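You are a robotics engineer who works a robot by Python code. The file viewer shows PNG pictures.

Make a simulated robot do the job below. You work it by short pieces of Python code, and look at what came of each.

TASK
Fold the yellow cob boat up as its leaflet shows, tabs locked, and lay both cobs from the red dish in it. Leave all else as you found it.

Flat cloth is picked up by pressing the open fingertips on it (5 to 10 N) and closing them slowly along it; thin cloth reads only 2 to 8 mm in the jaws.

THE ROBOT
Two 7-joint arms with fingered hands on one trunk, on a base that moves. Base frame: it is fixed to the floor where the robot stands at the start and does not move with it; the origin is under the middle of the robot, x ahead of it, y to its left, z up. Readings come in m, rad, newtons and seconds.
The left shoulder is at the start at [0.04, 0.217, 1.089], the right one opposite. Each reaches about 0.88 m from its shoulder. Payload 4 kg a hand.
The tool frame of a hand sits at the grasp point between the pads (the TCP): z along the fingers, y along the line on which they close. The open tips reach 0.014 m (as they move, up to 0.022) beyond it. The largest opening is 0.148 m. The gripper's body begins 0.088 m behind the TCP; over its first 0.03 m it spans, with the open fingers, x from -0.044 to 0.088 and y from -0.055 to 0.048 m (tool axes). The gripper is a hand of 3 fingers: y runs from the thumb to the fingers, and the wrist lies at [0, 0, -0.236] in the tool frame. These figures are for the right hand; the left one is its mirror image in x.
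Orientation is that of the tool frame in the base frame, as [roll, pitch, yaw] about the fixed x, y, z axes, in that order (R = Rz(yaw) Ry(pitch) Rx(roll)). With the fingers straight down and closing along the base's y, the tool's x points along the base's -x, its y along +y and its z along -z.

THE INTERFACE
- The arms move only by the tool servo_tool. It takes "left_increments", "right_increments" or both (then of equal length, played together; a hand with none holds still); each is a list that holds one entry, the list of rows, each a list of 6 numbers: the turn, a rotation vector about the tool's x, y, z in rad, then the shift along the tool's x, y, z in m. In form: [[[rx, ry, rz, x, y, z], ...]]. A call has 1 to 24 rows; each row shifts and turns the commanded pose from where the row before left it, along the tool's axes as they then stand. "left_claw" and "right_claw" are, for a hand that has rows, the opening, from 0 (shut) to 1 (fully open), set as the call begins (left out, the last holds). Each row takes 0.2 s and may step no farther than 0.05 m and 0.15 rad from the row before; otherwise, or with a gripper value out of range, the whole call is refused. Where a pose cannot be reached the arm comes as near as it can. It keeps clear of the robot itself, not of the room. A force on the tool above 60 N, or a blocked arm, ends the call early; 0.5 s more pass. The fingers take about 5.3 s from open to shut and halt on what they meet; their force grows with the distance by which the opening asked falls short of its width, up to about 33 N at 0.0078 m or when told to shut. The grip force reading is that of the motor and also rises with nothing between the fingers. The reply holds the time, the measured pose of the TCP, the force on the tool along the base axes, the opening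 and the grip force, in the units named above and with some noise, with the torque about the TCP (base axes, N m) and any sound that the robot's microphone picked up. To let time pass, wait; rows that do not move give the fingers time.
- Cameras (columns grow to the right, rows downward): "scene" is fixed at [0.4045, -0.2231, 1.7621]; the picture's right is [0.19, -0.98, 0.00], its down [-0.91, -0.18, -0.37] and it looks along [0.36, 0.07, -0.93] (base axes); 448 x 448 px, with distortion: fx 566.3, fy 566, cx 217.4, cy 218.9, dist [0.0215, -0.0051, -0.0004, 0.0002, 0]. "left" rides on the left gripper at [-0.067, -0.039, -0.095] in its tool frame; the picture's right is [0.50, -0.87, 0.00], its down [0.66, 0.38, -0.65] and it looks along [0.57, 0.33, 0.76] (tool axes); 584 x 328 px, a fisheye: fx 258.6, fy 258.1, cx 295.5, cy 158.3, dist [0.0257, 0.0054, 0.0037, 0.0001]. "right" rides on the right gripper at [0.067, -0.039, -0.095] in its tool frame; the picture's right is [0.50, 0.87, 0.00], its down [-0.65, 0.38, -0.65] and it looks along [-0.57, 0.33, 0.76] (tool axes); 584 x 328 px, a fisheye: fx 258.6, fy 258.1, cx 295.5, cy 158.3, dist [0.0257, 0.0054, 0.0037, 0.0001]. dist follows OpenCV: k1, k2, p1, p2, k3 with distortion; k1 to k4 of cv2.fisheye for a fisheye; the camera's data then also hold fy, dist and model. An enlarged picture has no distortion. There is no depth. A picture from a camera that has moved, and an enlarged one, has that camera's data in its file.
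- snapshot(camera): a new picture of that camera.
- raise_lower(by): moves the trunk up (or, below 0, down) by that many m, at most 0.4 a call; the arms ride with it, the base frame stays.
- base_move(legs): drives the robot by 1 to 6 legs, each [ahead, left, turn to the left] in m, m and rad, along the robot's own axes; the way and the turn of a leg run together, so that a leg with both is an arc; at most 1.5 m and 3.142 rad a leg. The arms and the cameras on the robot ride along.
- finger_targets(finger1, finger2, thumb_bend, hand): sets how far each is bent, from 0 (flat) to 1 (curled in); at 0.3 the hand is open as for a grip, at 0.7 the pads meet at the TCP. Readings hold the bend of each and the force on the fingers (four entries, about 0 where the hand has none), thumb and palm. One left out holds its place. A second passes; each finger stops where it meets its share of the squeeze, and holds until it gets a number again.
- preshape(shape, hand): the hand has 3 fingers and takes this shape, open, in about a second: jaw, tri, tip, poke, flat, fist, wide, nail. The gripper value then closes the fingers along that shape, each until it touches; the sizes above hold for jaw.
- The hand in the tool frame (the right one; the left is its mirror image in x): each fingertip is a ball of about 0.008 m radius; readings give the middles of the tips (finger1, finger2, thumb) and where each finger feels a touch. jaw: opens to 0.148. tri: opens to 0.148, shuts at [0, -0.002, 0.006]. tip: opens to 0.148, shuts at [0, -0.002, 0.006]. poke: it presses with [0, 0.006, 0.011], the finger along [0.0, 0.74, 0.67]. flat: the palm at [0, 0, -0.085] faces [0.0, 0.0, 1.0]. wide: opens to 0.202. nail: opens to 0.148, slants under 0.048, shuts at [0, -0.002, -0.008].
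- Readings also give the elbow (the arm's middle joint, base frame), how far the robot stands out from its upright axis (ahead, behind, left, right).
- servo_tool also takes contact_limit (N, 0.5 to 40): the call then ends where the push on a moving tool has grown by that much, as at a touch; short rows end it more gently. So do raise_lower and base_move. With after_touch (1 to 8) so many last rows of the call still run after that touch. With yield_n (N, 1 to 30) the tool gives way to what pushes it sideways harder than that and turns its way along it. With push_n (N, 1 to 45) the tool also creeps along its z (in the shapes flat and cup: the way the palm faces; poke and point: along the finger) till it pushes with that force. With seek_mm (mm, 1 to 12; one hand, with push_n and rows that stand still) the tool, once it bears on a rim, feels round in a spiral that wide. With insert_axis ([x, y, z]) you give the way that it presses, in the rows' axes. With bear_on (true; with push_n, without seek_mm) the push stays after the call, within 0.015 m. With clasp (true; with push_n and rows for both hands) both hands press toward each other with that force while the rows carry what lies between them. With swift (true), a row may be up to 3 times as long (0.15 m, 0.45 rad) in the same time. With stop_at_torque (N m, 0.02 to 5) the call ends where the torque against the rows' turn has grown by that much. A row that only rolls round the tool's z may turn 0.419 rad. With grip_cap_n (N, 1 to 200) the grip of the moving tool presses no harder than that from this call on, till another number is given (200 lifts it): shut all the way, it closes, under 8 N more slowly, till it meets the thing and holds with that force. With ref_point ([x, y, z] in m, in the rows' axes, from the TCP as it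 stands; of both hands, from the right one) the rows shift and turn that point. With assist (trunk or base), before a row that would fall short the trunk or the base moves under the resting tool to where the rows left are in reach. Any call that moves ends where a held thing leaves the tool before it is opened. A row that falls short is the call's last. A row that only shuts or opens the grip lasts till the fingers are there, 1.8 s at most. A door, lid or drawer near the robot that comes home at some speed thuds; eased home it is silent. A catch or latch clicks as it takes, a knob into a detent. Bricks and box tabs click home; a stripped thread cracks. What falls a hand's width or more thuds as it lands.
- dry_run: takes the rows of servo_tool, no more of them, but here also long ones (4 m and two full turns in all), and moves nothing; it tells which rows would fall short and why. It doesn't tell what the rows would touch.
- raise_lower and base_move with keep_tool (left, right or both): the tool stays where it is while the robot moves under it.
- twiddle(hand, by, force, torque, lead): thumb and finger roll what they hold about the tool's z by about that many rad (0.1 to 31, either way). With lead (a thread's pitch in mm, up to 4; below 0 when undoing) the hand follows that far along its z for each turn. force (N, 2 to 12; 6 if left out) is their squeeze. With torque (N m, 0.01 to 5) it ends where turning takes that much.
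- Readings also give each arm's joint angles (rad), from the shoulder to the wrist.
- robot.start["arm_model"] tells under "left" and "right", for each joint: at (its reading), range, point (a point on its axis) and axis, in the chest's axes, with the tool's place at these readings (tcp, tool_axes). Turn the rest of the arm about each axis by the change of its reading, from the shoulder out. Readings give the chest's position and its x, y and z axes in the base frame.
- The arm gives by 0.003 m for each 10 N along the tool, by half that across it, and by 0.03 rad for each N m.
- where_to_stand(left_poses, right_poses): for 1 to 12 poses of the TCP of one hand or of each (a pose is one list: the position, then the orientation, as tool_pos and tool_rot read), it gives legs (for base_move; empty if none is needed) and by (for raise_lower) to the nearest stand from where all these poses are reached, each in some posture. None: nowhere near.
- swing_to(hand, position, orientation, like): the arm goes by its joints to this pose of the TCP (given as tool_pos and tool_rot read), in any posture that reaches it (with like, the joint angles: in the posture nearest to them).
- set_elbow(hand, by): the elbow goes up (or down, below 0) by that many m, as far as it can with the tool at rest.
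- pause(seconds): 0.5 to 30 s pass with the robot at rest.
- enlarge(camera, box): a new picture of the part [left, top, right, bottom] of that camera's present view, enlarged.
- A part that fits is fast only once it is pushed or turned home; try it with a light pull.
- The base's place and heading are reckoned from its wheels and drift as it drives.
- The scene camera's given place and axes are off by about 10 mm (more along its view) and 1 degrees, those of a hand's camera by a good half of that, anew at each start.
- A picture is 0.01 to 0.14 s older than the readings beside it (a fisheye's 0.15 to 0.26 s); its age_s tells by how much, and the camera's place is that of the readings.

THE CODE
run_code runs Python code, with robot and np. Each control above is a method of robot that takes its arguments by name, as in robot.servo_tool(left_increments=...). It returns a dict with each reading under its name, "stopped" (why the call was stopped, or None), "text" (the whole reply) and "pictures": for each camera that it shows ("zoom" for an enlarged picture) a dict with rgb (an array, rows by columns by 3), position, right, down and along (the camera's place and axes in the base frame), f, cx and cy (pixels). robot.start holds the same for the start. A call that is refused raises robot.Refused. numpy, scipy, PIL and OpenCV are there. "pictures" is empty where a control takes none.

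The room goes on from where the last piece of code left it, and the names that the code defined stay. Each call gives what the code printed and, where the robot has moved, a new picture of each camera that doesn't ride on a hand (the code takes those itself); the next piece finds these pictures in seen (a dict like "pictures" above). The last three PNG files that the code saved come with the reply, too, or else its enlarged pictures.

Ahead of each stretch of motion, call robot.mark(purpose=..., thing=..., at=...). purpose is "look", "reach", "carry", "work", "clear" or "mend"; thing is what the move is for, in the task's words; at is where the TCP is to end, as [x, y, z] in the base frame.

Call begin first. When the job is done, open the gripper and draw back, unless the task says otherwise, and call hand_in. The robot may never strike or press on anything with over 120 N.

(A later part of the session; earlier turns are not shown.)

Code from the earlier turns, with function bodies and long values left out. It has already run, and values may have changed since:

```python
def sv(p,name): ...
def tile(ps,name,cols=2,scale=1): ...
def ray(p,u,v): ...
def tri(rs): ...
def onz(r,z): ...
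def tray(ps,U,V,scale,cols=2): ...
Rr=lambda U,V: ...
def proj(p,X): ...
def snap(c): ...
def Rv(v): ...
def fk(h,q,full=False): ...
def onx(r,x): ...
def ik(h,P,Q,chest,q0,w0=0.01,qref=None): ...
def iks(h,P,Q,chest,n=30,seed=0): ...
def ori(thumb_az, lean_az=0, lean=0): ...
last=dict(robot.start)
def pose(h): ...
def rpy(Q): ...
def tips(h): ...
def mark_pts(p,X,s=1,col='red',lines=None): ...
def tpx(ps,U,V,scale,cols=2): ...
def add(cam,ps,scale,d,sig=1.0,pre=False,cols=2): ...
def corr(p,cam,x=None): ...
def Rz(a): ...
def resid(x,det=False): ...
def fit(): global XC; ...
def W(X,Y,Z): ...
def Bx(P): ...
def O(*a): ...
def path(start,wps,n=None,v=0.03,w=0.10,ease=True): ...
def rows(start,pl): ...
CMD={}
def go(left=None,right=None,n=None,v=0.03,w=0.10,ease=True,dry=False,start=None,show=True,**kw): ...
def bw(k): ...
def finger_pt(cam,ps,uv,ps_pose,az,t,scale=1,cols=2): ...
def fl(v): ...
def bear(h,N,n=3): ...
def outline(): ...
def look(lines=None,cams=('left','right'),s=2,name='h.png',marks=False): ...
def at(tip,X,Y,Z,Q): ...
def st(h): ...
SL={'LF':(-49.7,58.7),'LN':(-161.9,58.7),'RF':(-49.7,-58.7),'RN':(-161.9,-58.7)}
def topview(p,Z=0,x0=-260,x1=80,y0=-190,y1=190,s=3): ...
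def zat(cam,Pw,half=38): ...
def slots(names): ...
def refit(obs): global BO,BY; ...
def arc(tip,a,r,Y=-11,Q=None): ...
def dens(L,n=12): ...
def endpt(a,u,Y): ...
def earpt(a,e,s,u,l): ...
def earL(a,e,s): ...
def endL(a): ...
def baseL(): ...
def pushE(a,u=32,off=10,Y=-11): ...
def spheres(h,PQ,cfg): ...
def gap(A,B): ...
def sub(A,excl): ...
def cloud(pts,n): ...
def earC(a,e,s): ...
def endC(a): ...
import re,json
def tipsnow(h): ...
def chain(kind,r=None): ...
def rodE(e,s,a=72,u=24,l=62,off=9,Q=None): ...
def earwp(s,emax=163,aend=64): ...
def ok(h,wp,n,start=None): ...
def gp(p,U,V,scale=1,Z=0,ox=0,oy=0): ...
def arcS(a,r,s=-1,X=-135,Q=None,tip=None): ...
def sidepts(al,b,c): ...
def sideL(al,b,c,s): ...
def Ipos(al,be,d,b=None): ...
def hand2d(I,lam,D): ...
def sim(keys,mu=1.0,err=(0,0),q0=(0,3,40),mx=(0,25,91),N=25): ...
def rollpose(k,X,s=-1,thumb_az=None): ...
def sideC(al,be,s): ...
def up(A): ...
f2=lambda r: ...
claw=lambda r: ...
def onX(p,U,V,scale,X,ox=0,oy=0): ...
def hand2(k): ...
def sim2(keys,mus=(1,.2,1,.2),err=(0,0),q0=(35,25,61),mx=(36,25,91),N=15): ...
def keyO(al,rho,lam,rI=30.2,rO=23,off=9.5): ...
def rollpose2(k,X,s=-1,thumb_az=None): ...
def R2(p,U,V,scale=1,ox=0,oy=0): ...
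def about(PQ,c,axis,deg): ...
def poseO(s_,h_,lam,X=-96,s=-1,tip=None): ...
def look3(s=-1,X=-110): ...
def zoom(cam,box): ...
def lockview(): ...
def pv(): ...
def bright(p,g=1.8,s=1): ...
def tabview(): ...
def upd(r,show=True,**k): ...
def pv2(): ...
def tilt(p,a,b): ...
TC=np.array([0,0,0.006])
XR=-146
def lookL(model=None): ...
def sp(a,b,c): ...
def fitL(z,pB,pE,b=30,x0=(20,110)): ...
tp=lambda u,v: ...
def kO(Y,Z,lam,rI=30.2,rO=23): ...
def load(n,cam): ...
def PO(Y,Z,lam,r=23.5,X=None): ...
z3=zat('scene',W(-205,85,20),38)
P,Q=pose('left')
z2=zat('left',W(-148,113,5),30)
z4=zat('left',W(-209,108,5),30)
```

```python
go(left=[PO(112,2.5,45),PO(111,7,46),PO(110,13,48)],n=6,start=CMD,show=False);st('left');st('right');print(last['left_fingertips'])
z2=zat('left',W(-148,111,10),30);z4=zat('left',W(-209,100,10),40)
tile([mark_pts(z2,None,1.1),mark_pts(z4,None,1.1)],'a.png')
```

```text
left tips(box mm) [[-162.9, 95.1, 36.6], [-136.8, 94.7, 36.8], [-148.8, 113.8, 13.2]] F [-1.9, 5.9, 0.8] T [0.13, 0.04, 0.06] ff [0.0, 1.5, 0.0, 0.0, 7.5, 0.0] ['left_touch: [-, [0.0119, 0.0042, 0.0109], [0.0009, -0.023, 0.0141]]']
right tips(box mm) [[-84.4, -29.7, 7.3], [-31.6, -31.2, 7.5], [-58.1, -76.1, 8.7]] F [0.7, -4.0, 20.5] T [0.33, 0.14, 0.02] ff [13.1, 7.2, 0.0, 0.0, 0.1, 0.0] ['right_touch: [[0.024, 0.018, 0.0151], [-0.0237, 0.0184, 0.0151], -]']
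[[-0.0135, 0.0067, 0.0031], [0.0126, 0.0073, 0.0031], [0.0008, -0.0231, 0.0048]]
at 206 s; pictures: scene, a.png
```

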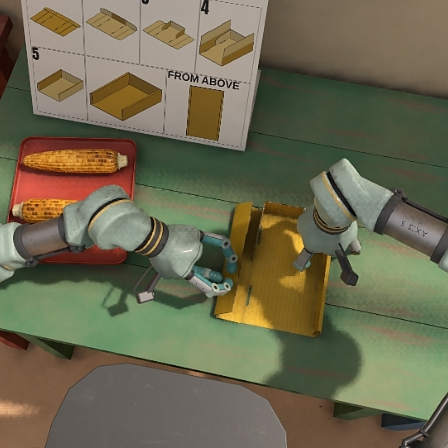

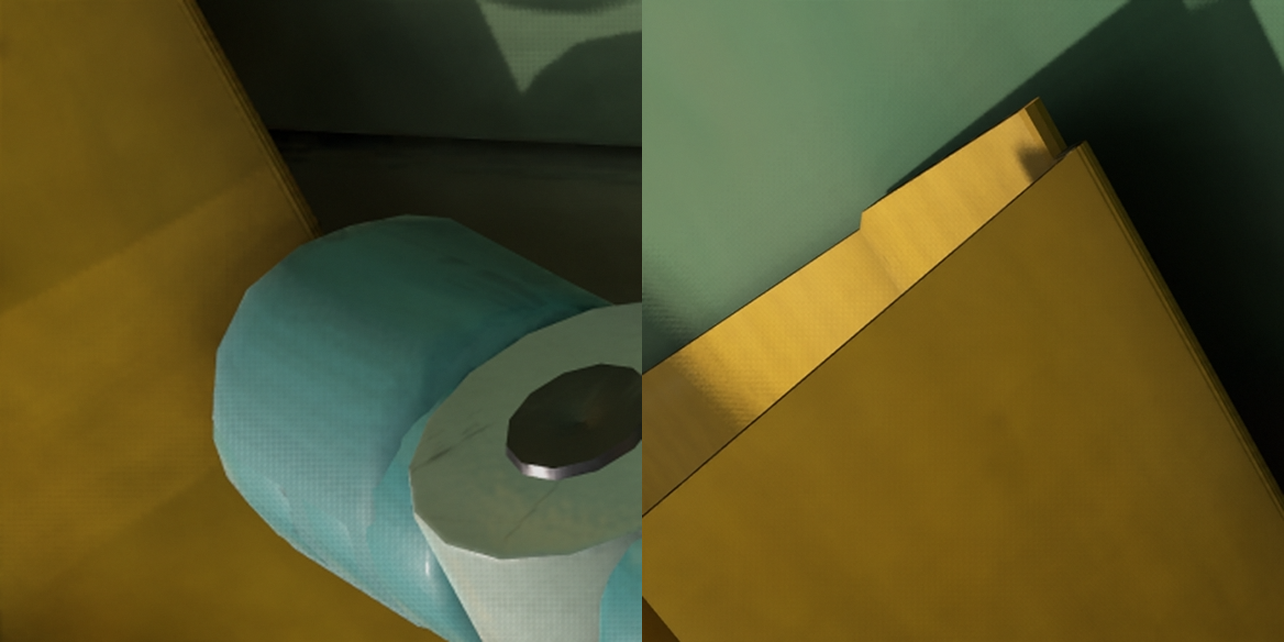

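```python
out,ims=slots(['LN','LF']);print(out)
print(last['left_bend'],last['left_grip_width'],last['left_finger_force'])
print([l for l in last['text'].split('\n') if not re.match(r'(left|right)_',l)])
z2=zat('scene',W(-60,66,10),38);z3=zat('scene',W(-205,85,20),38)
tile([mark_pts(z2,None,1.4,lines=[baseL()]),mark_pts(z3,None,1.4,lines=[baseL()])],'a.png')
```

```text
{'LN': array([-162.125 ,   52.8895]), 'LF': array([-50.    ,  56.1122])}
[0.68, 0.68, 0.61] 0.0305 2.7
['clock: 205.9', "left joints allow a turn about the tool's z of: [5.585, -1.222]", 'trunk travel left (down, up): [-0.25, 0.256]', 'robot x, y, heading: [0.262, -0.1658, -0.006]', 'stands out: [0.561, 0.276, 0.463, 0.479]', 'chest position: [0.2632, -0.1655, 1.0791]', 'chest axes: [[1.0, -0.0042, -0.0024], [0.0042, 1.0, -0.0007], [0.0025, 0.0007, 1.0]]']
at 206 s; pictures: a.png
```

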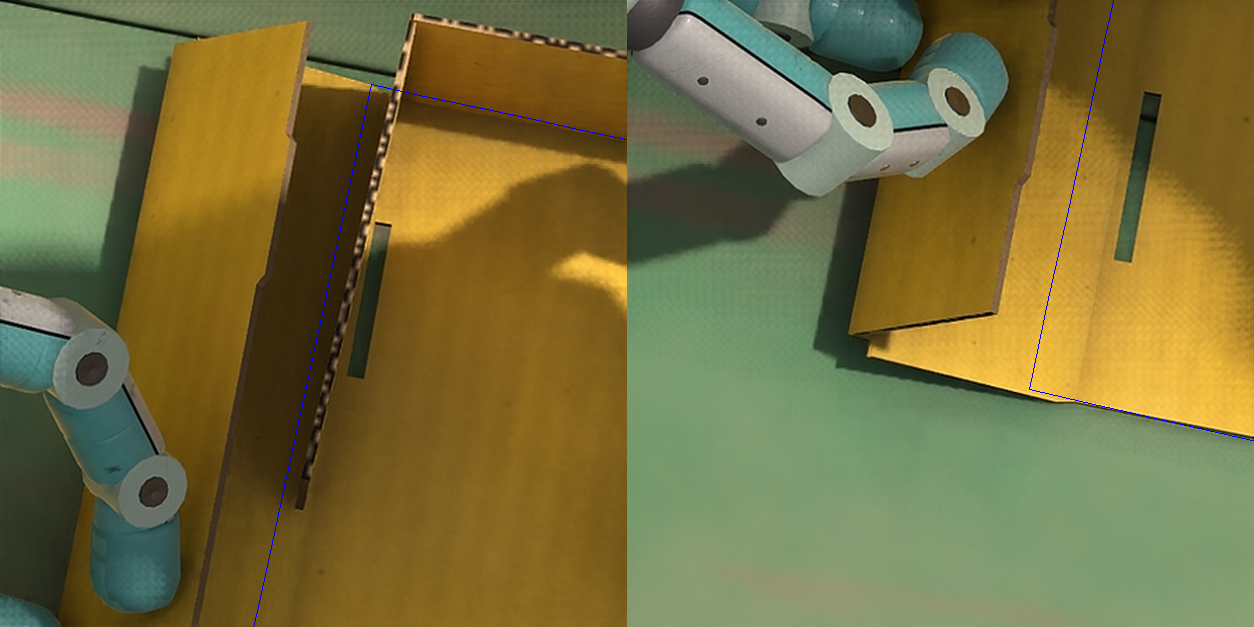

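```python
refit([(SL[k],v) for k,v in out.items()])
print(Bx(CMD['left'][0]+CMD['left'][1]@[0,-0.0235,0.006]))
go(left=[PO(114.5,20,54),PO(109.5,27,59)],n=5,start=CMD,show=False);st('left');print(last['left_fingertips'],last['stopped'])
ps=lookL((35,45,55))
print(slots(['LN','LF'])[0])
```

```text
shift [ 1.3803 -1.1353] turn deg 1.6463498185914307 res 0.014341951486720461
[-144.1265  115.3237   13.    ]
left tips(box mm) [[-158.9, 97.1, 54.1], [-130.7, 97.3, 53.6], [-144.7, 109.4, 28.8]] F [-0.3, 3.5, -0.1] T [0.1, -0.02, 0.02] ff [0.1, 0.8, 0.0, 0.0, 2.8, 0.1] ['left_touch: [-, [0.0155, 0.0028, 0.0123], [0.0011, -0.0204, 0.0135]]']
[[-0.0139, 0.008, 0.003], [0.0143, 0.0075, 0.003], [0.0003, -0.02, 0.0055]] None
{'LN': array([-162.125 ,   58.4333]), 'LF': array([-50.    ,  58.8805])}
at 208 s; pictures: scene, a.png, h.png
```

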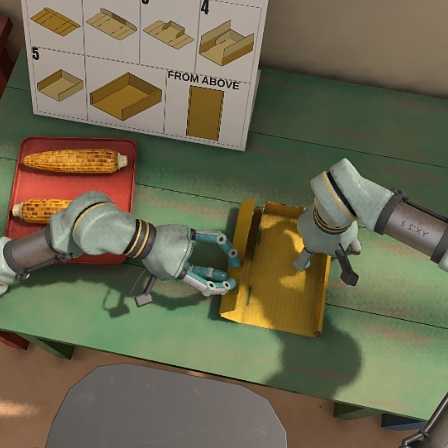

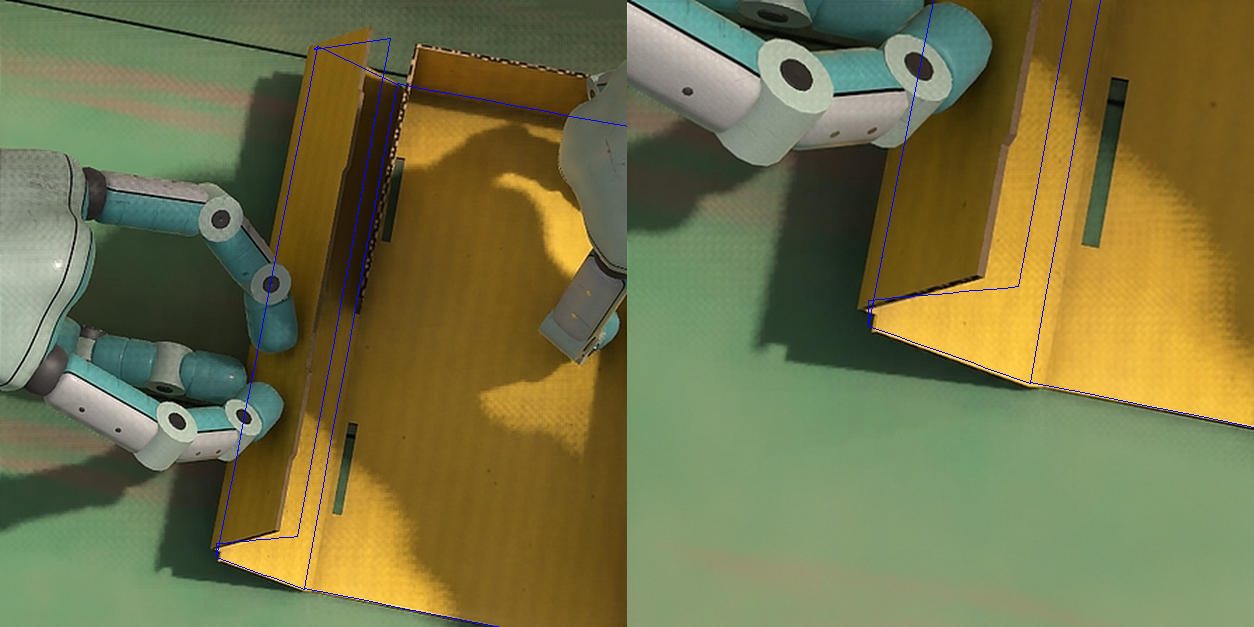

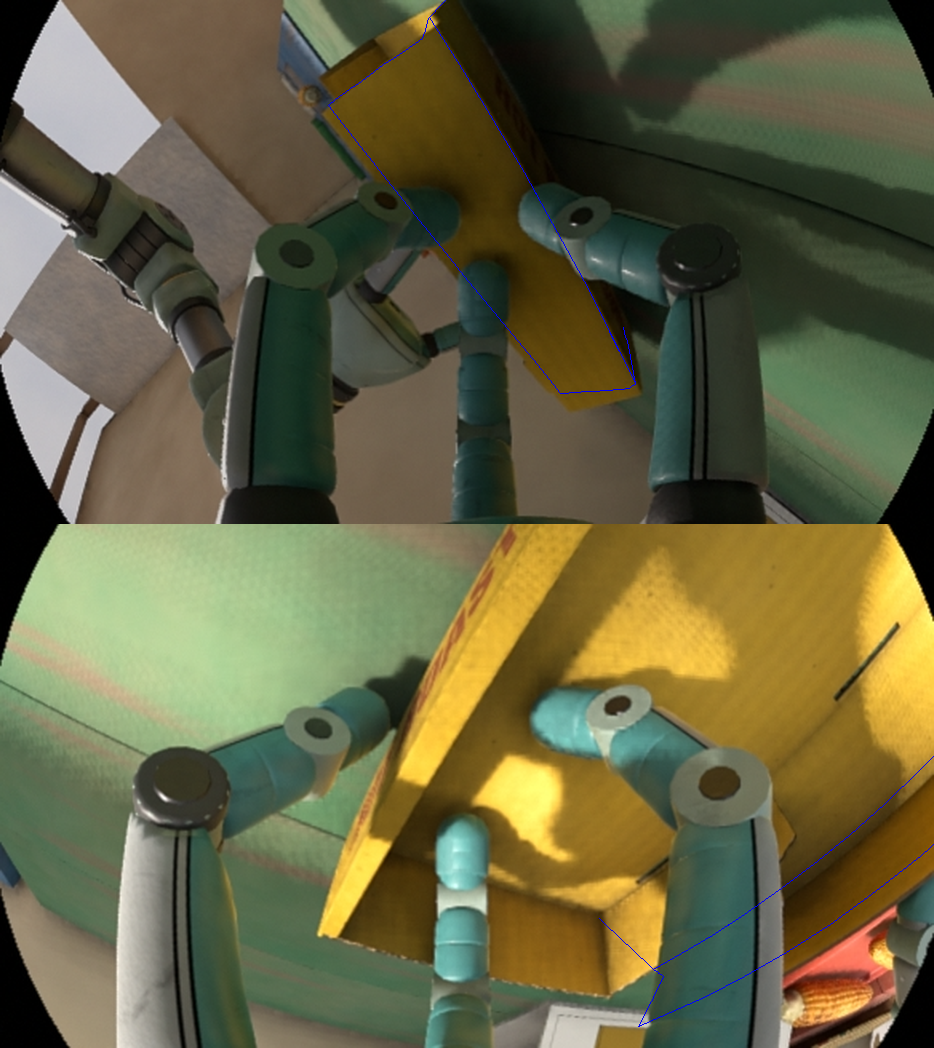

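```python
def PC(th,R=45.2,lam=59): return PO(65.5+R*np.cos(np.radians(th))+6.7,-4+R*np.sin(np.radians(th))+4.5,lam,r=20)
go(left=[PC(52,45.0),PC(67,45.2),PC(82,45.4),PC(92,45.5)],n=8,start=CMD,show=False);st('left');print(last['left_fingertips'],last['stopped'])
ps=lookL((88,40,45))
```

```text
left tips(box mm) [[-166.6, 66.4, 72.3], [-127.4, 67.4, 71.4], [-146.5, 85.2, 38.5]] F [-0.1, 2.2, 0.7] T [0.05, 0.0, -0.01] ff [0.1, 0.0, 0.0, 0.0, 1.7, 0.1] ['left_touch: [-, -, [0.0, -0.0218, 0.0122]]']
[[-0.0198, 0.0117, 0.0059], [0.0194, 0.0104, 0.0053], [0.0003, -0.027, 0.0072]] stopped in row 6 (left hand): the held thing left the tool; the commanded pose is now the measured one
at 210 s; pictures: scene, a.png, h.png
```

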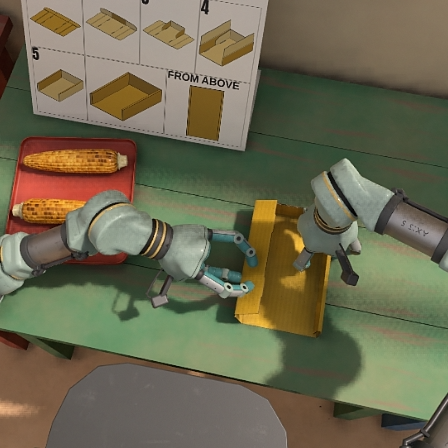

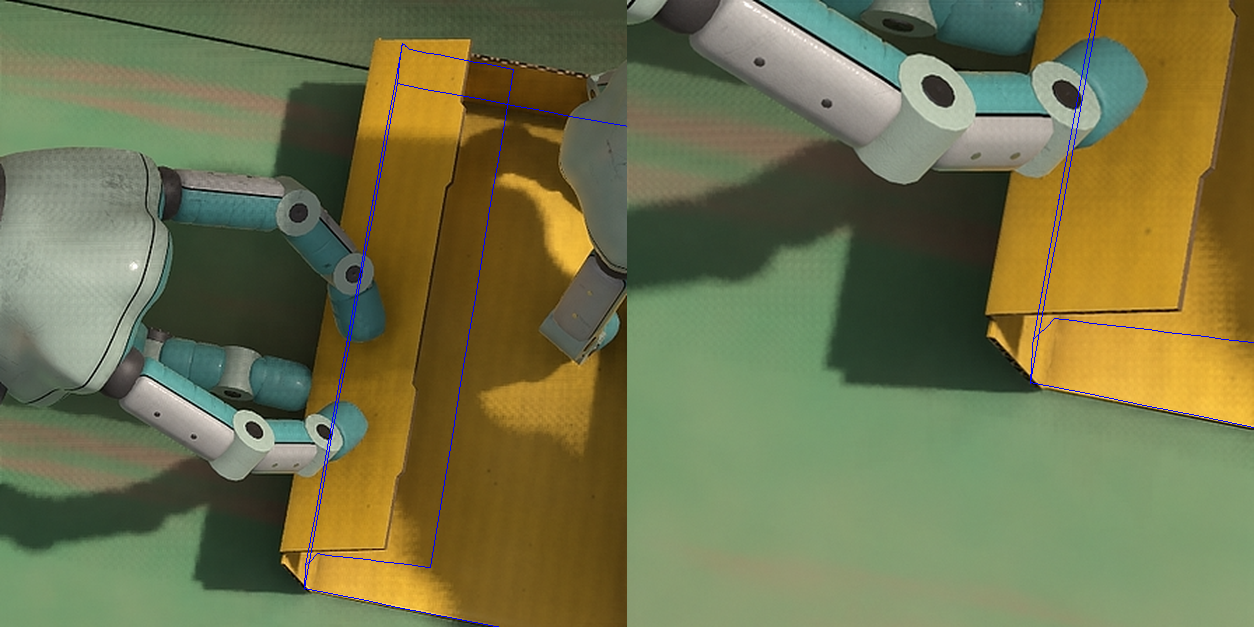

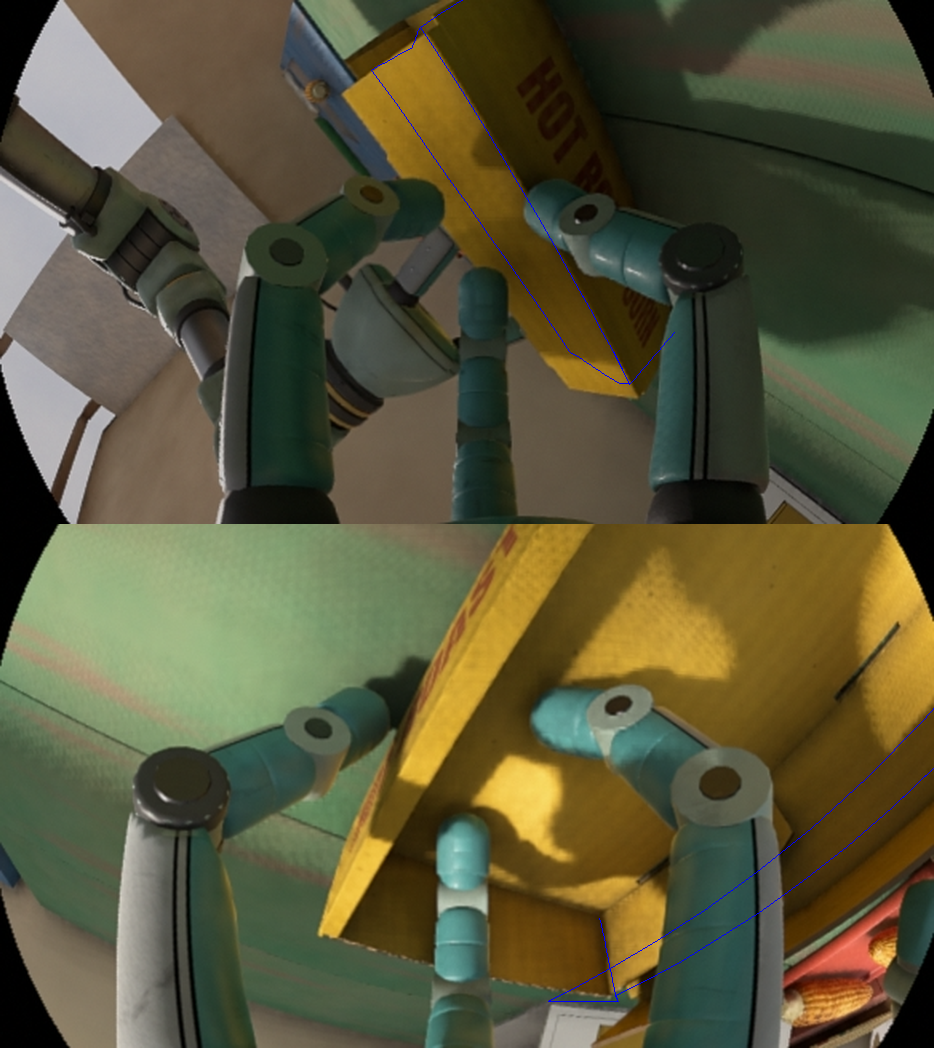

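```python
print(last['left_bend'])
robot.mark(purpose='work',thing='roll the left inner flap of the yellow cob boat over the ear',at=fl(PO(78,30,0,27)[0]))
upd(robot.finger_targets(finger1=0.575,finger2=0.575,thumb_bend=0.59,hand='left'),False);st('left');print(last['left_fingertips'])
go(left=[PO(81,36,47,27),PO(76.5,33.5,33,27),PO(76.5,32.5,18,27)],n=9,show=False);st('left');print(last['left_fingertips'],last['stopped'])
z2=zat('scene',W(-110,60,20),70);z3=zat('right',W(-30,55,20),50)
tile([mark_pts(z2,None,1.4,lines=[baseL()]),mark_pts(z3,None,1.07)],'a.png');ps=look(s=1.6)
```

```text
[0.62, 0.62, 0.61]
left tips(box mm) [[-174.8, 65.2, 76.8], [-119.7, 65.0, 76.7], [-147.1, 89.9, 44.4]] F [0.0, 1.2, 0.6] T [0.01, -0.02, 0.0] ff [0.0, 0.0, 0.0, 0.0, 1.5, 0.0] ['left_touch: [-, -, [0.0001, -0.0219, 0.0079]]']
[[-0.0275, 0.0159, 0.0059], [0.0276, 0.0158, 0.0059], [0.0002, -0.0247, 0.0012]]
left tips(box mm) [[-173.2, 34.2, 45.3], [-119.3, 33.3, 44.4], [-146.3, 74.3, 30.8]] F [0.5, 0.3, 0.0] T [0.01, 0.02, 0.0] ff [0.4, 0.6, 0.1, 0.0, 1.5, 0.0] ['left_touch: [[-0.0282, 0.0116, 0.0154], [0.0292, 0.0122, 0.0148], [0.0003, -0.0204, 0.0074]]']
[[-0.0267, 0.0158, 0.0046], [0.0272, 0.0163, 0.0056], [0.0001, -0.0268, 0.0061]] None
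at 214 s; pictures: scene, a.png, h.png
```

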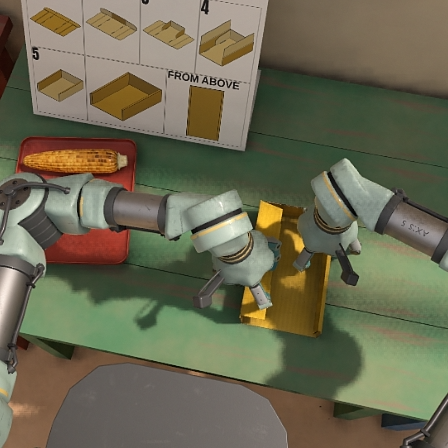

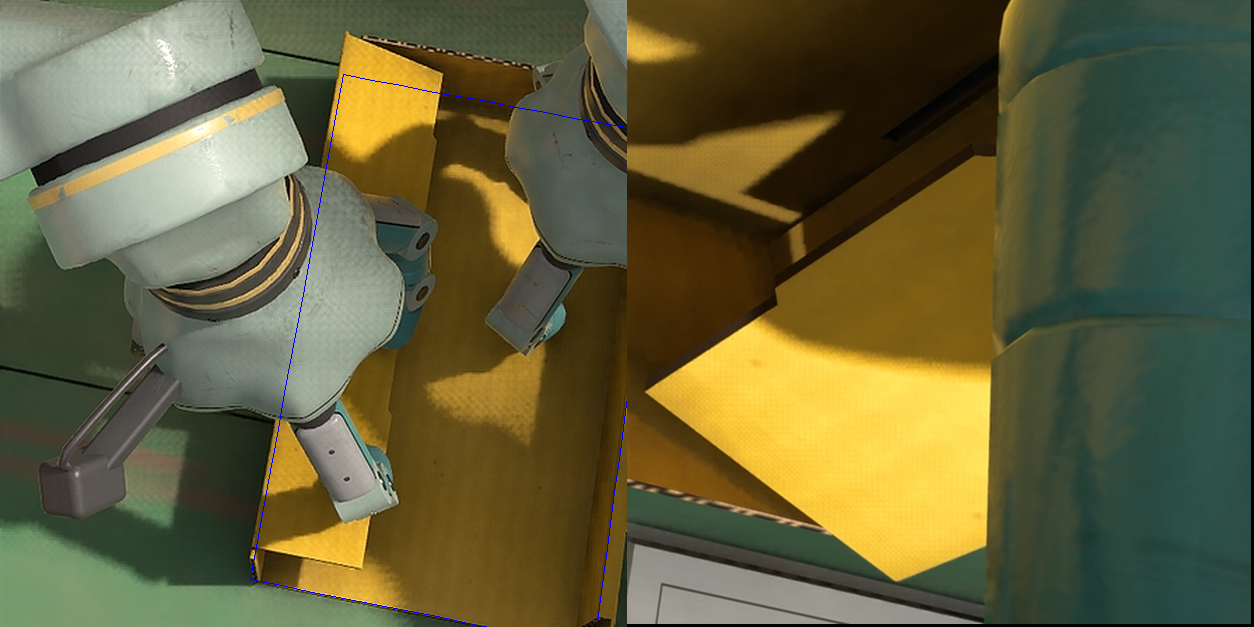

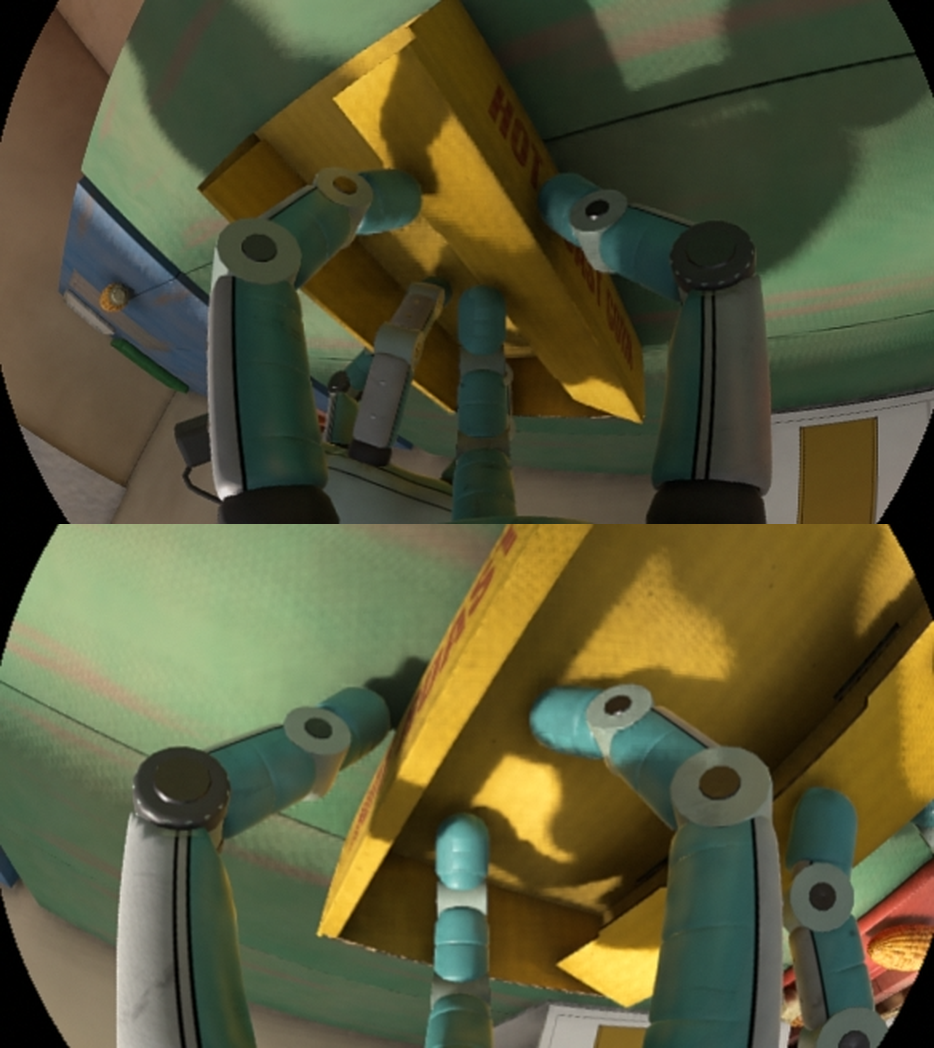

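```python
QP=O(90,180,4)
go(left=[at(TC,XR,50.5,30,O(90,135,3))],n=6,start=CMD,show=False);st('left');print(last['stopped'])
go(left=[at(TC,XR,55,24,QP),at(TC,XR,57.8,19,QP)],n=6,start=CMD,left_claw=claw(14),grip_cap_n=8,show=False);st('left');st('right');print(last['left_fingertips'],last['stopped'],last['left_grip_width'],last['left_finger_force'])
def lookF():
    z2=zat('right',W(-165,57,3),32);z3=zat('right',W(-35,57,3),32);z4=zat('left',W(-208,60,20),50);z5=zat('scene',W(-205,60,20),38)
    tile([mark_pts(z2,None,1),mark_pts(z3,None,1),mark_pts(z4,None,1),mark_pts(z5,None,1.3)],'a.png');return z2,z3,z4,z5
zs=lookF()
```

```text
left tips(box mm) [[-174.4, 31.1, 42.4], [-117.3, 32.6, 42.8], [-145.6, 79.6, 29.6]] F [-0.3, 1.4, -0.3] T [-0.04, -0.03, 0.03] ff [3.1, 1.0, 0.0, 0.0, 5.0, 0.0] ['left_touch: [[-0.031, 0.0153, 0.0151], [0.0289, 0.012, 0.0142], [-0.0004, -0.0245, 0.0066]]']
stopped in row 2 (left hand): the held thing left the tool; the commanded pose is now the measured one
left tips(box mm) [[-159.8, 33.0, 39.1], [-130.6, 34.6, 39.2], [-146.2, 80.0, 27.5]] F [-1.7, -6.3, 21.0] T [-0.38, 0.06, 0.0] ff [18.5, 13.4, 0.0, 0.1, 7.3, 0.0] ['left_touch: [[-0.0147, 0.0132, 0.0128], [0.0161, 0.0122, 0.0126], [0.0002, -0.0249, 0.0061]]']
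right tips(box mm) [[-87.4, -27.0, 6.3], [-33.8, -28.9, 6.6], [-61.7, -74.9, 7.2]] F [3.2, 0.6, 19.0] T [0.31, 0.11, 0.01] ff [12.5, 6.2, 0.0, 0.0, 0.0, 0.0] ['right_touch: [[0.025, 0.0172, 0.0149], [-0.025, 0.0193, 0.0155], -]']
[[-0.0135, 0.017, 0.0058], [0.0156, 0.0153, 0.0067], [-0.0002, -0.0315, 0.0065]] None 0.0358 7.7
at 217 s; pictures: scene, a.png
```

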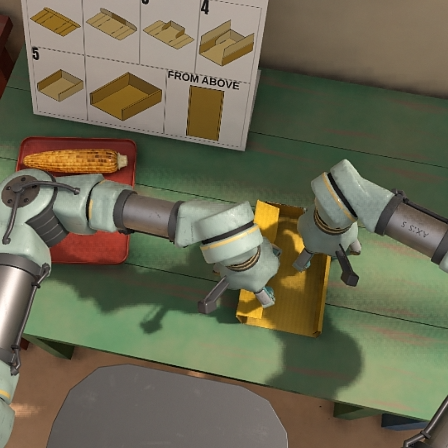

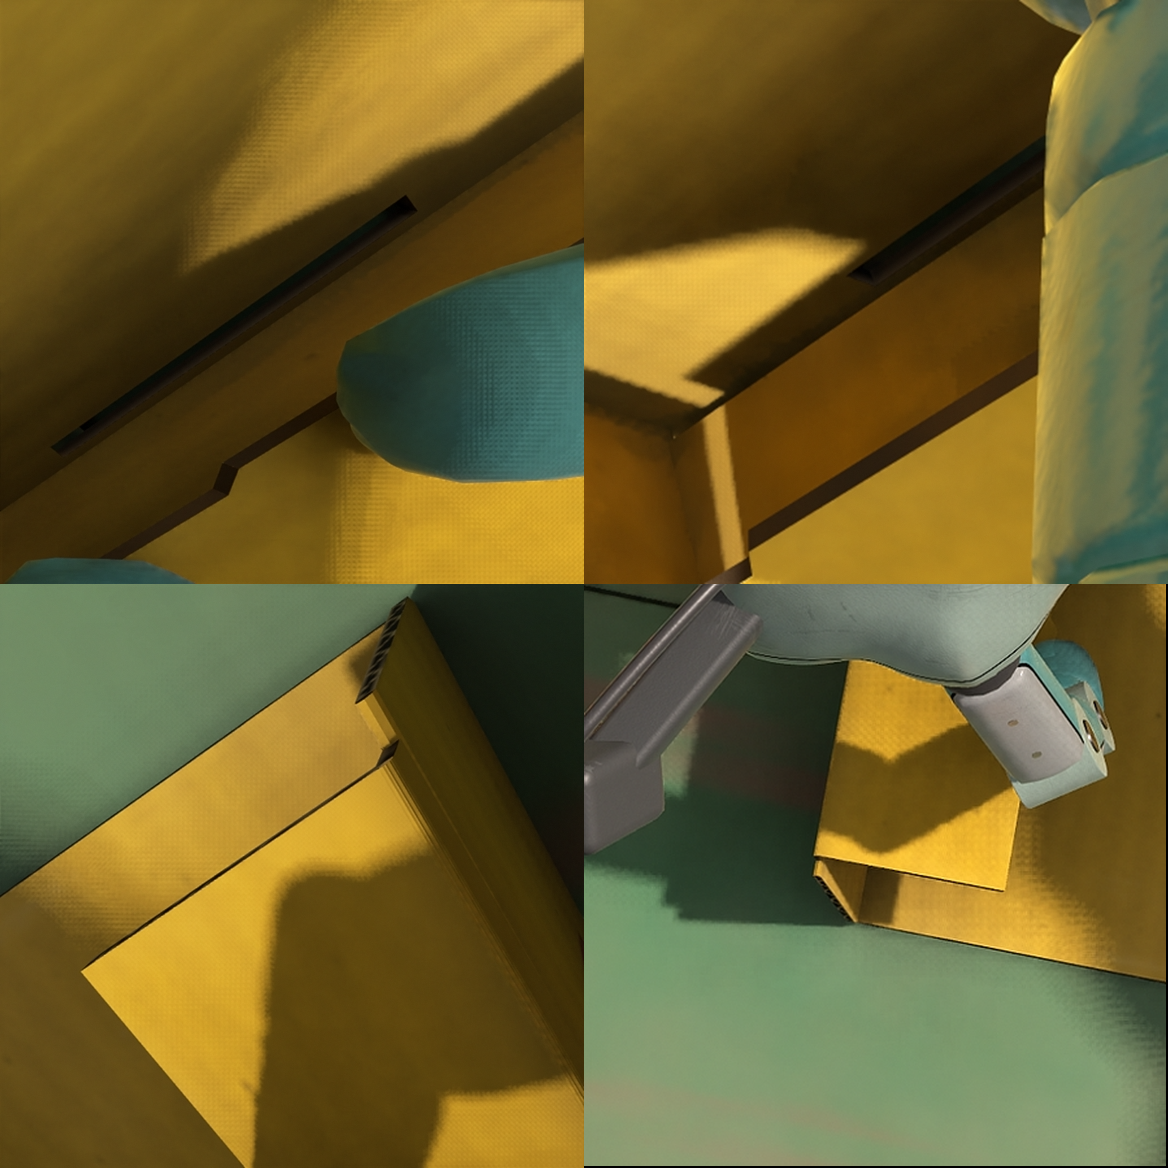

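```python
z2=zat('scene',W(-10,55,40),30);z3=zat('left',W(-5,55,35),30);z4=zat('right',W(-5,50,35),45)
tile([mark_pts(z2,None,1.3,lines=[baseL()]),mark_pts(z3,None,1),mark_pts(z4,None,1)],'a.png');ps=look(s=1.6)
p=fitL(zs[3],np.array([(815-584)/1.3,(875-584)/1.3]),np.array([(1005-584)/1.3,(890-584)/1.3]),b=55,x0=(80,190))
print(Bx(pose('left')[0]),Bx(CMD['left'][0]),last['left_bend'])
```

```text
wall,flap [ 76. 204.] res [-0.3 -4.6  0.5  2.3]
[[63.0, -1.0], [73.7, 41.9], [70.9, 45.1], [32.5, 28.0]]
[-146.446    51.0076   41.3   ] [-146.4185   57.8      24.9854] [0.63, 0.63, 0.57]
at 217 s; pictures: a.png, h.png
```

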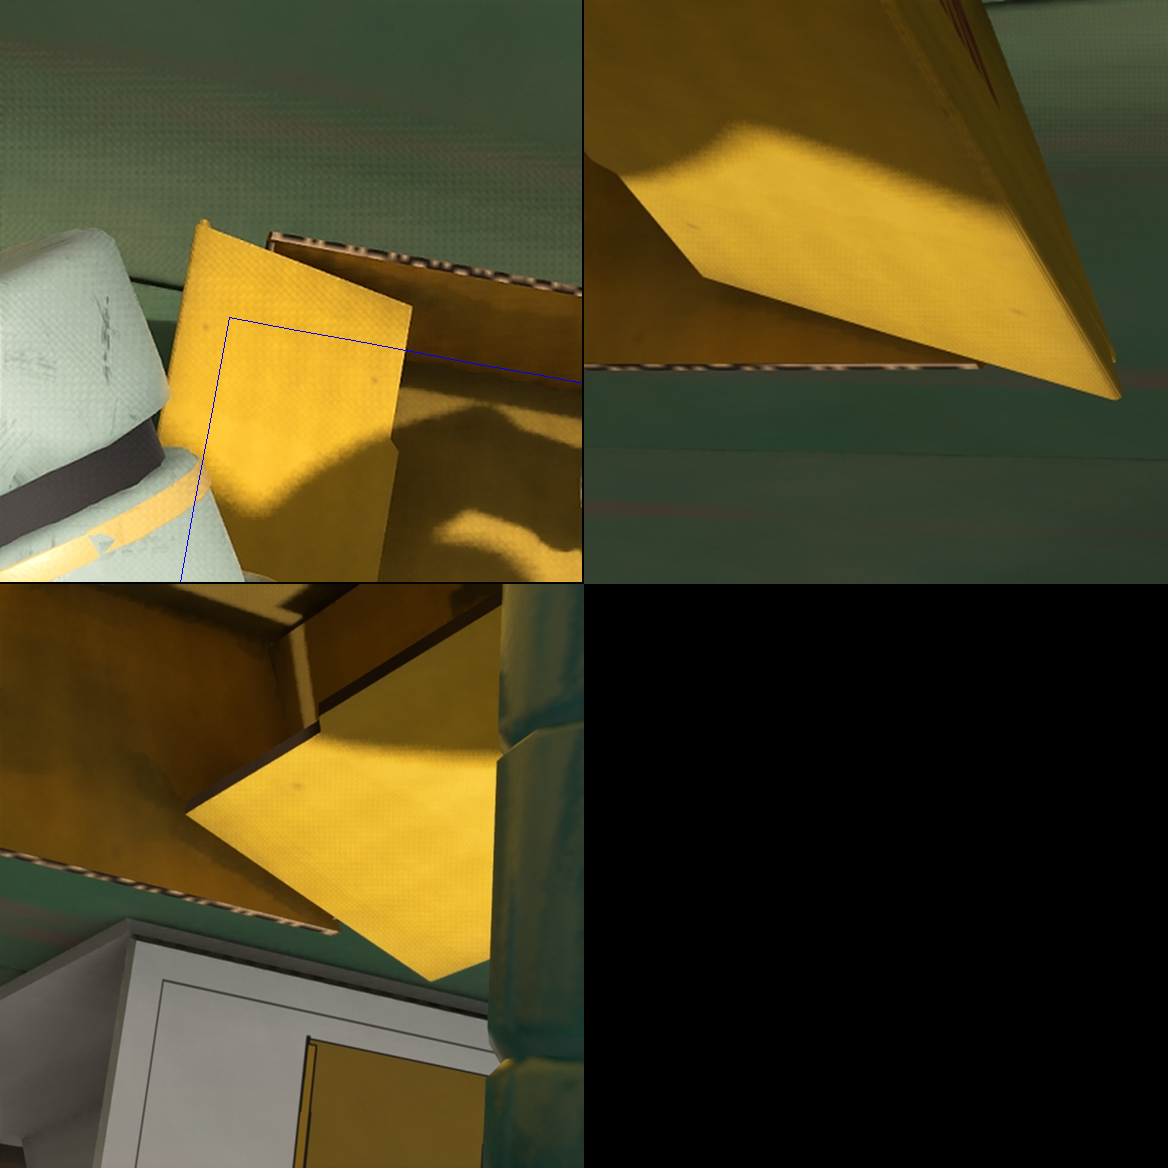

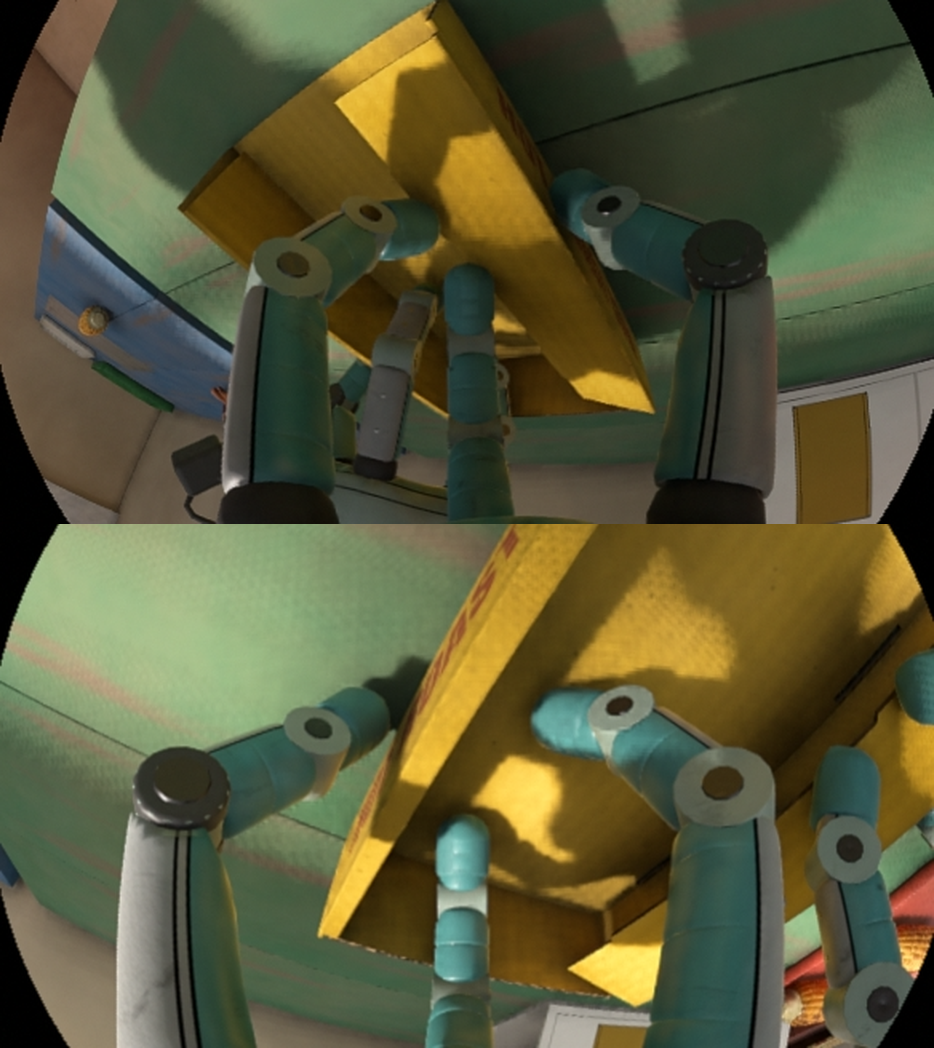

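```python
robot.mark(purpose='mend',thing='stand the left side wall upright so its flap clears the ear',at=fl(PO(70,31,22,25)[0]))
go(left=[PO(77,33,24,25),PO(69.5,32,24,25)],n=7,start=CMD,left_claw=claw(25),grip_cap_n=8,show=False);st('left');print(last['left_fingertips'],last['stopped'],last['left_grip_width'],last['left_finger_force'])
z2=zat('scene',W(-10,55,40),38);z3=zat('scene',W(-205,60,20),38);z4=zat('right',W(-15,50,25),50);z5=zat('left',W(-208,60,20),50)
tile([mark_pts(z2,None,1.3,lines=[baseL()]),mark_pts(z3,None,1.3,lines=[baseL()]),mark_pts(z4,None,1),mark_pts(z5,None,1)],'a.png')
```

```text
left tips(box mm) [[-159.7, 40.5, 58.5], [-132.7, 42.9, 58.8], [-146.5, 83.0, 26.6]] F [-0.5, 6.7, 1.0] T [0.35, -0.03, 0.16] ff [8.2, 9.4, 0.0, 0.0, 17.5, 0.0] ['left_touch: [[-0.0148, 0.0076, 0.0144], [0.0128, 0.0067, 0.0122], [0.0002, -0.0344, 0.008]]']
[[-0.0143, 0.0127, 0.0067], [0.0127, 0.0112, 0.0044], [-0.0004, -0.0403, 0.0069]] None 0.0399 8.2
at 219 s; pictures: scene, a.png
```

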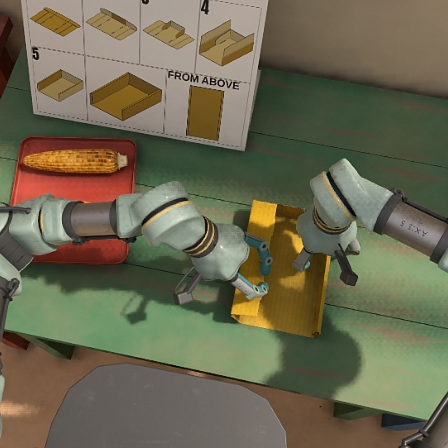

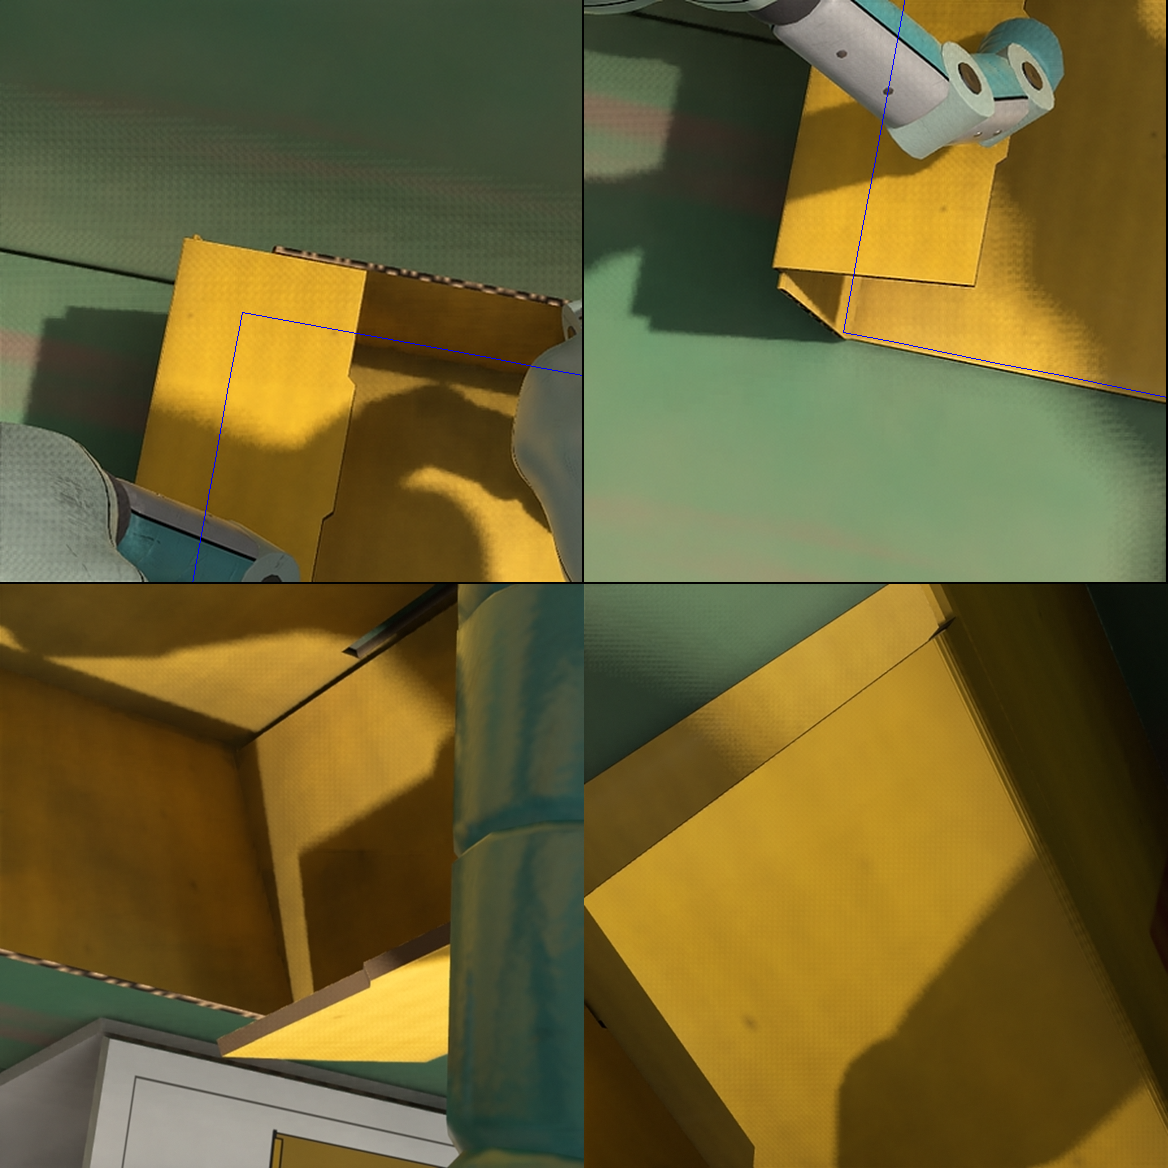

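```python
go(left=[PO(83,28,46,29)],n=6,start=CMD,left_claw=claw(29),grip_cap_n=200,show=False);st('left');print(last['left_fingertips'],last['stopped'],last['left_grip_width'],last['left_finger_force'],last['left_bend'])
def look4():
    z2=zat('scene',W(-10,55,40),38);z3=zat('scene',W(-205,60,20),38);z4=zat('right',W(-15,50,25),50);z5=snap('left')
    tile([mark_pts(z2,None,1.3,lines=[baseL()]),mark_pts(z3,None,1.3,lines=[baseL()]),mark_pts(z4,None,1),mark_pts(z5,None,1)],'a.png');return z2,z3,z4,z5
zs=look4()
```

```text
left tips(box mm) [[-168.1, 59.0, 71.3], [-123.7, 58.9, 67.8], [-146.8, 88.7, 21.8]] F [-1.4, 4.7, -0.3] T [0.3, 0.02, 0.02] ff [4.5, 4.8, 0.0, 0.0, 13.0, 0.1] ['left_touch: [[-0.0224, 0.0136, 0.0145], [0.0232, 0.0124, 0.0138], [-0.0004, -0.034, 0.0094]]']
[[-0.0223, 0.0187, 0.0053], [0.0222, 0.0166, 0.0064], [0.0001, -0.0386, 0.0061]] None 0.0486 4.8 [0.59, 0.6, 0.54]
at 221 s; pictures: scene, a.png
```

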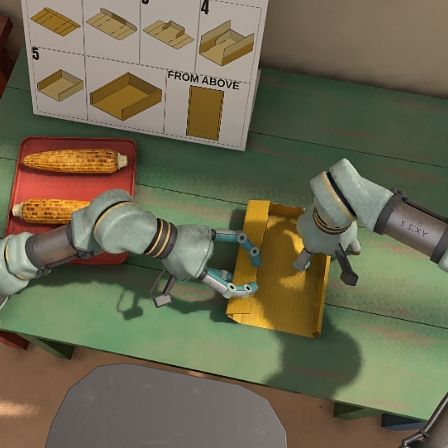

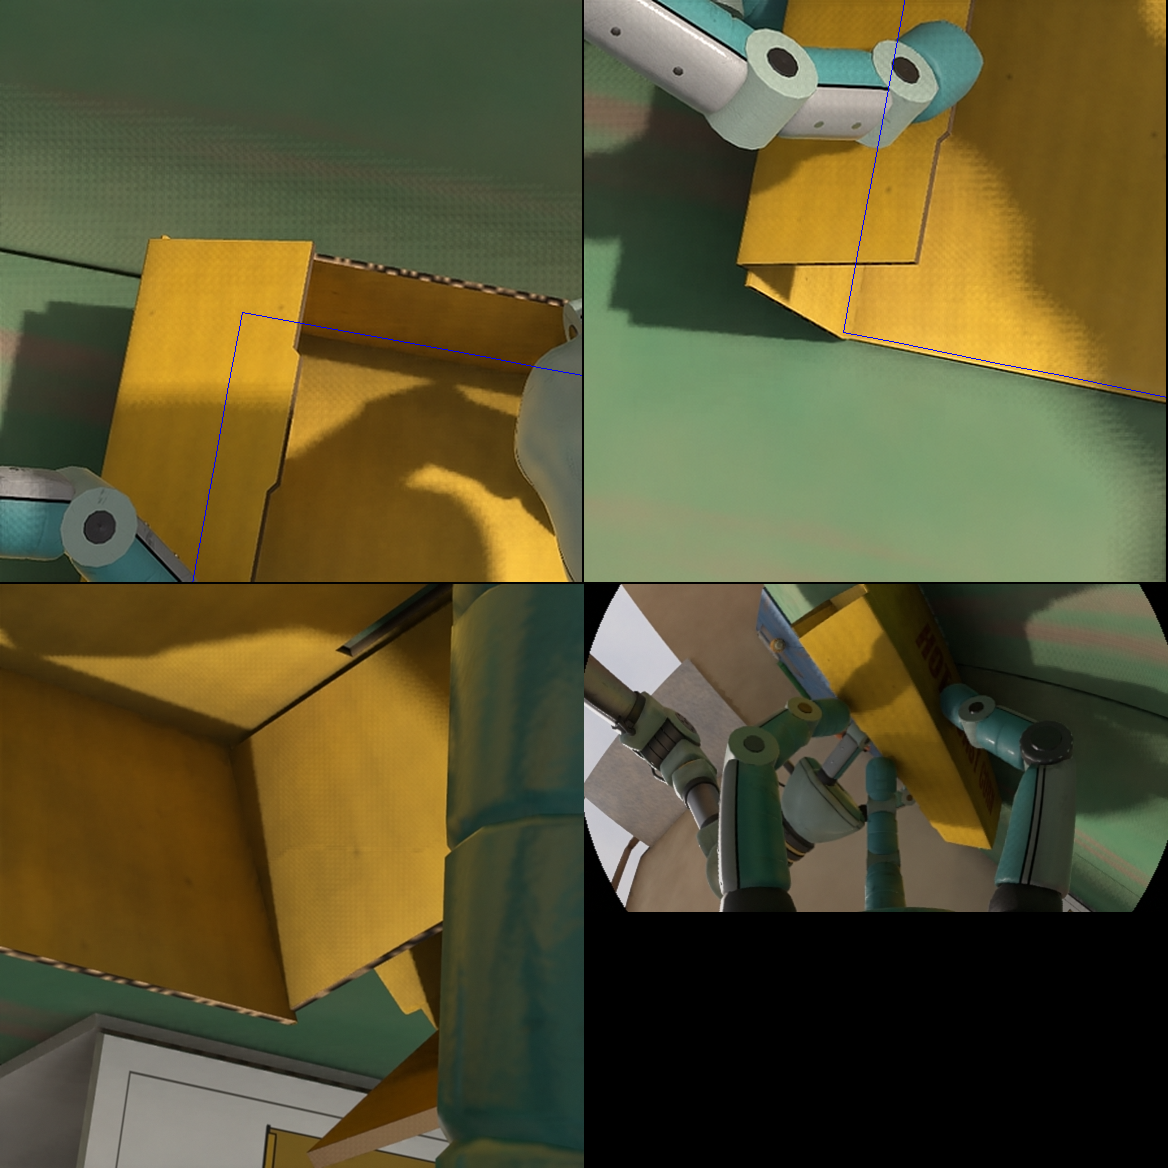

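```python
go(left=[PO(89.5,22,50,37),PO(90,22,64,37)],n=6,start=CMD,left_claw=claw(37),show=False);st('left');print(last['left_fingertips'],last['stopped'],last['left_grip_width'],last['left_finger_force'],last['left_bend'])
zs=look4()
```

```text
left tips(box mm) [[-172.2, 60.7, 77.2], [-107.7, 59.1, 78.2], [-139.4, 86.7, 28.9]] F [0.2, 0.5, -0.7] T [0.02, 0.02, 0.02] ff [0.0, 1.4, 0.0, 0.0, 2.2, 0.1] ['left_touch: [-, [0.035, 0.0148, 0.015], [-0.0004, -0.0321, 0.0097]]']
[[-0.0322, 0.0182, 0.0062], [0.0323, 0.0201, 0.0064], [0.0008, -0.0365, 0.0062]] stopped in row 4 (left hand): the arm was blocked (forearm on something outside); the commanded pose is now the measured one 0.0587 0.1 [0.54, 0.53, 0.54]
at 223 s; hardest press of base, trunk or arm so far: 53 N; pictures: scene, a.png
```

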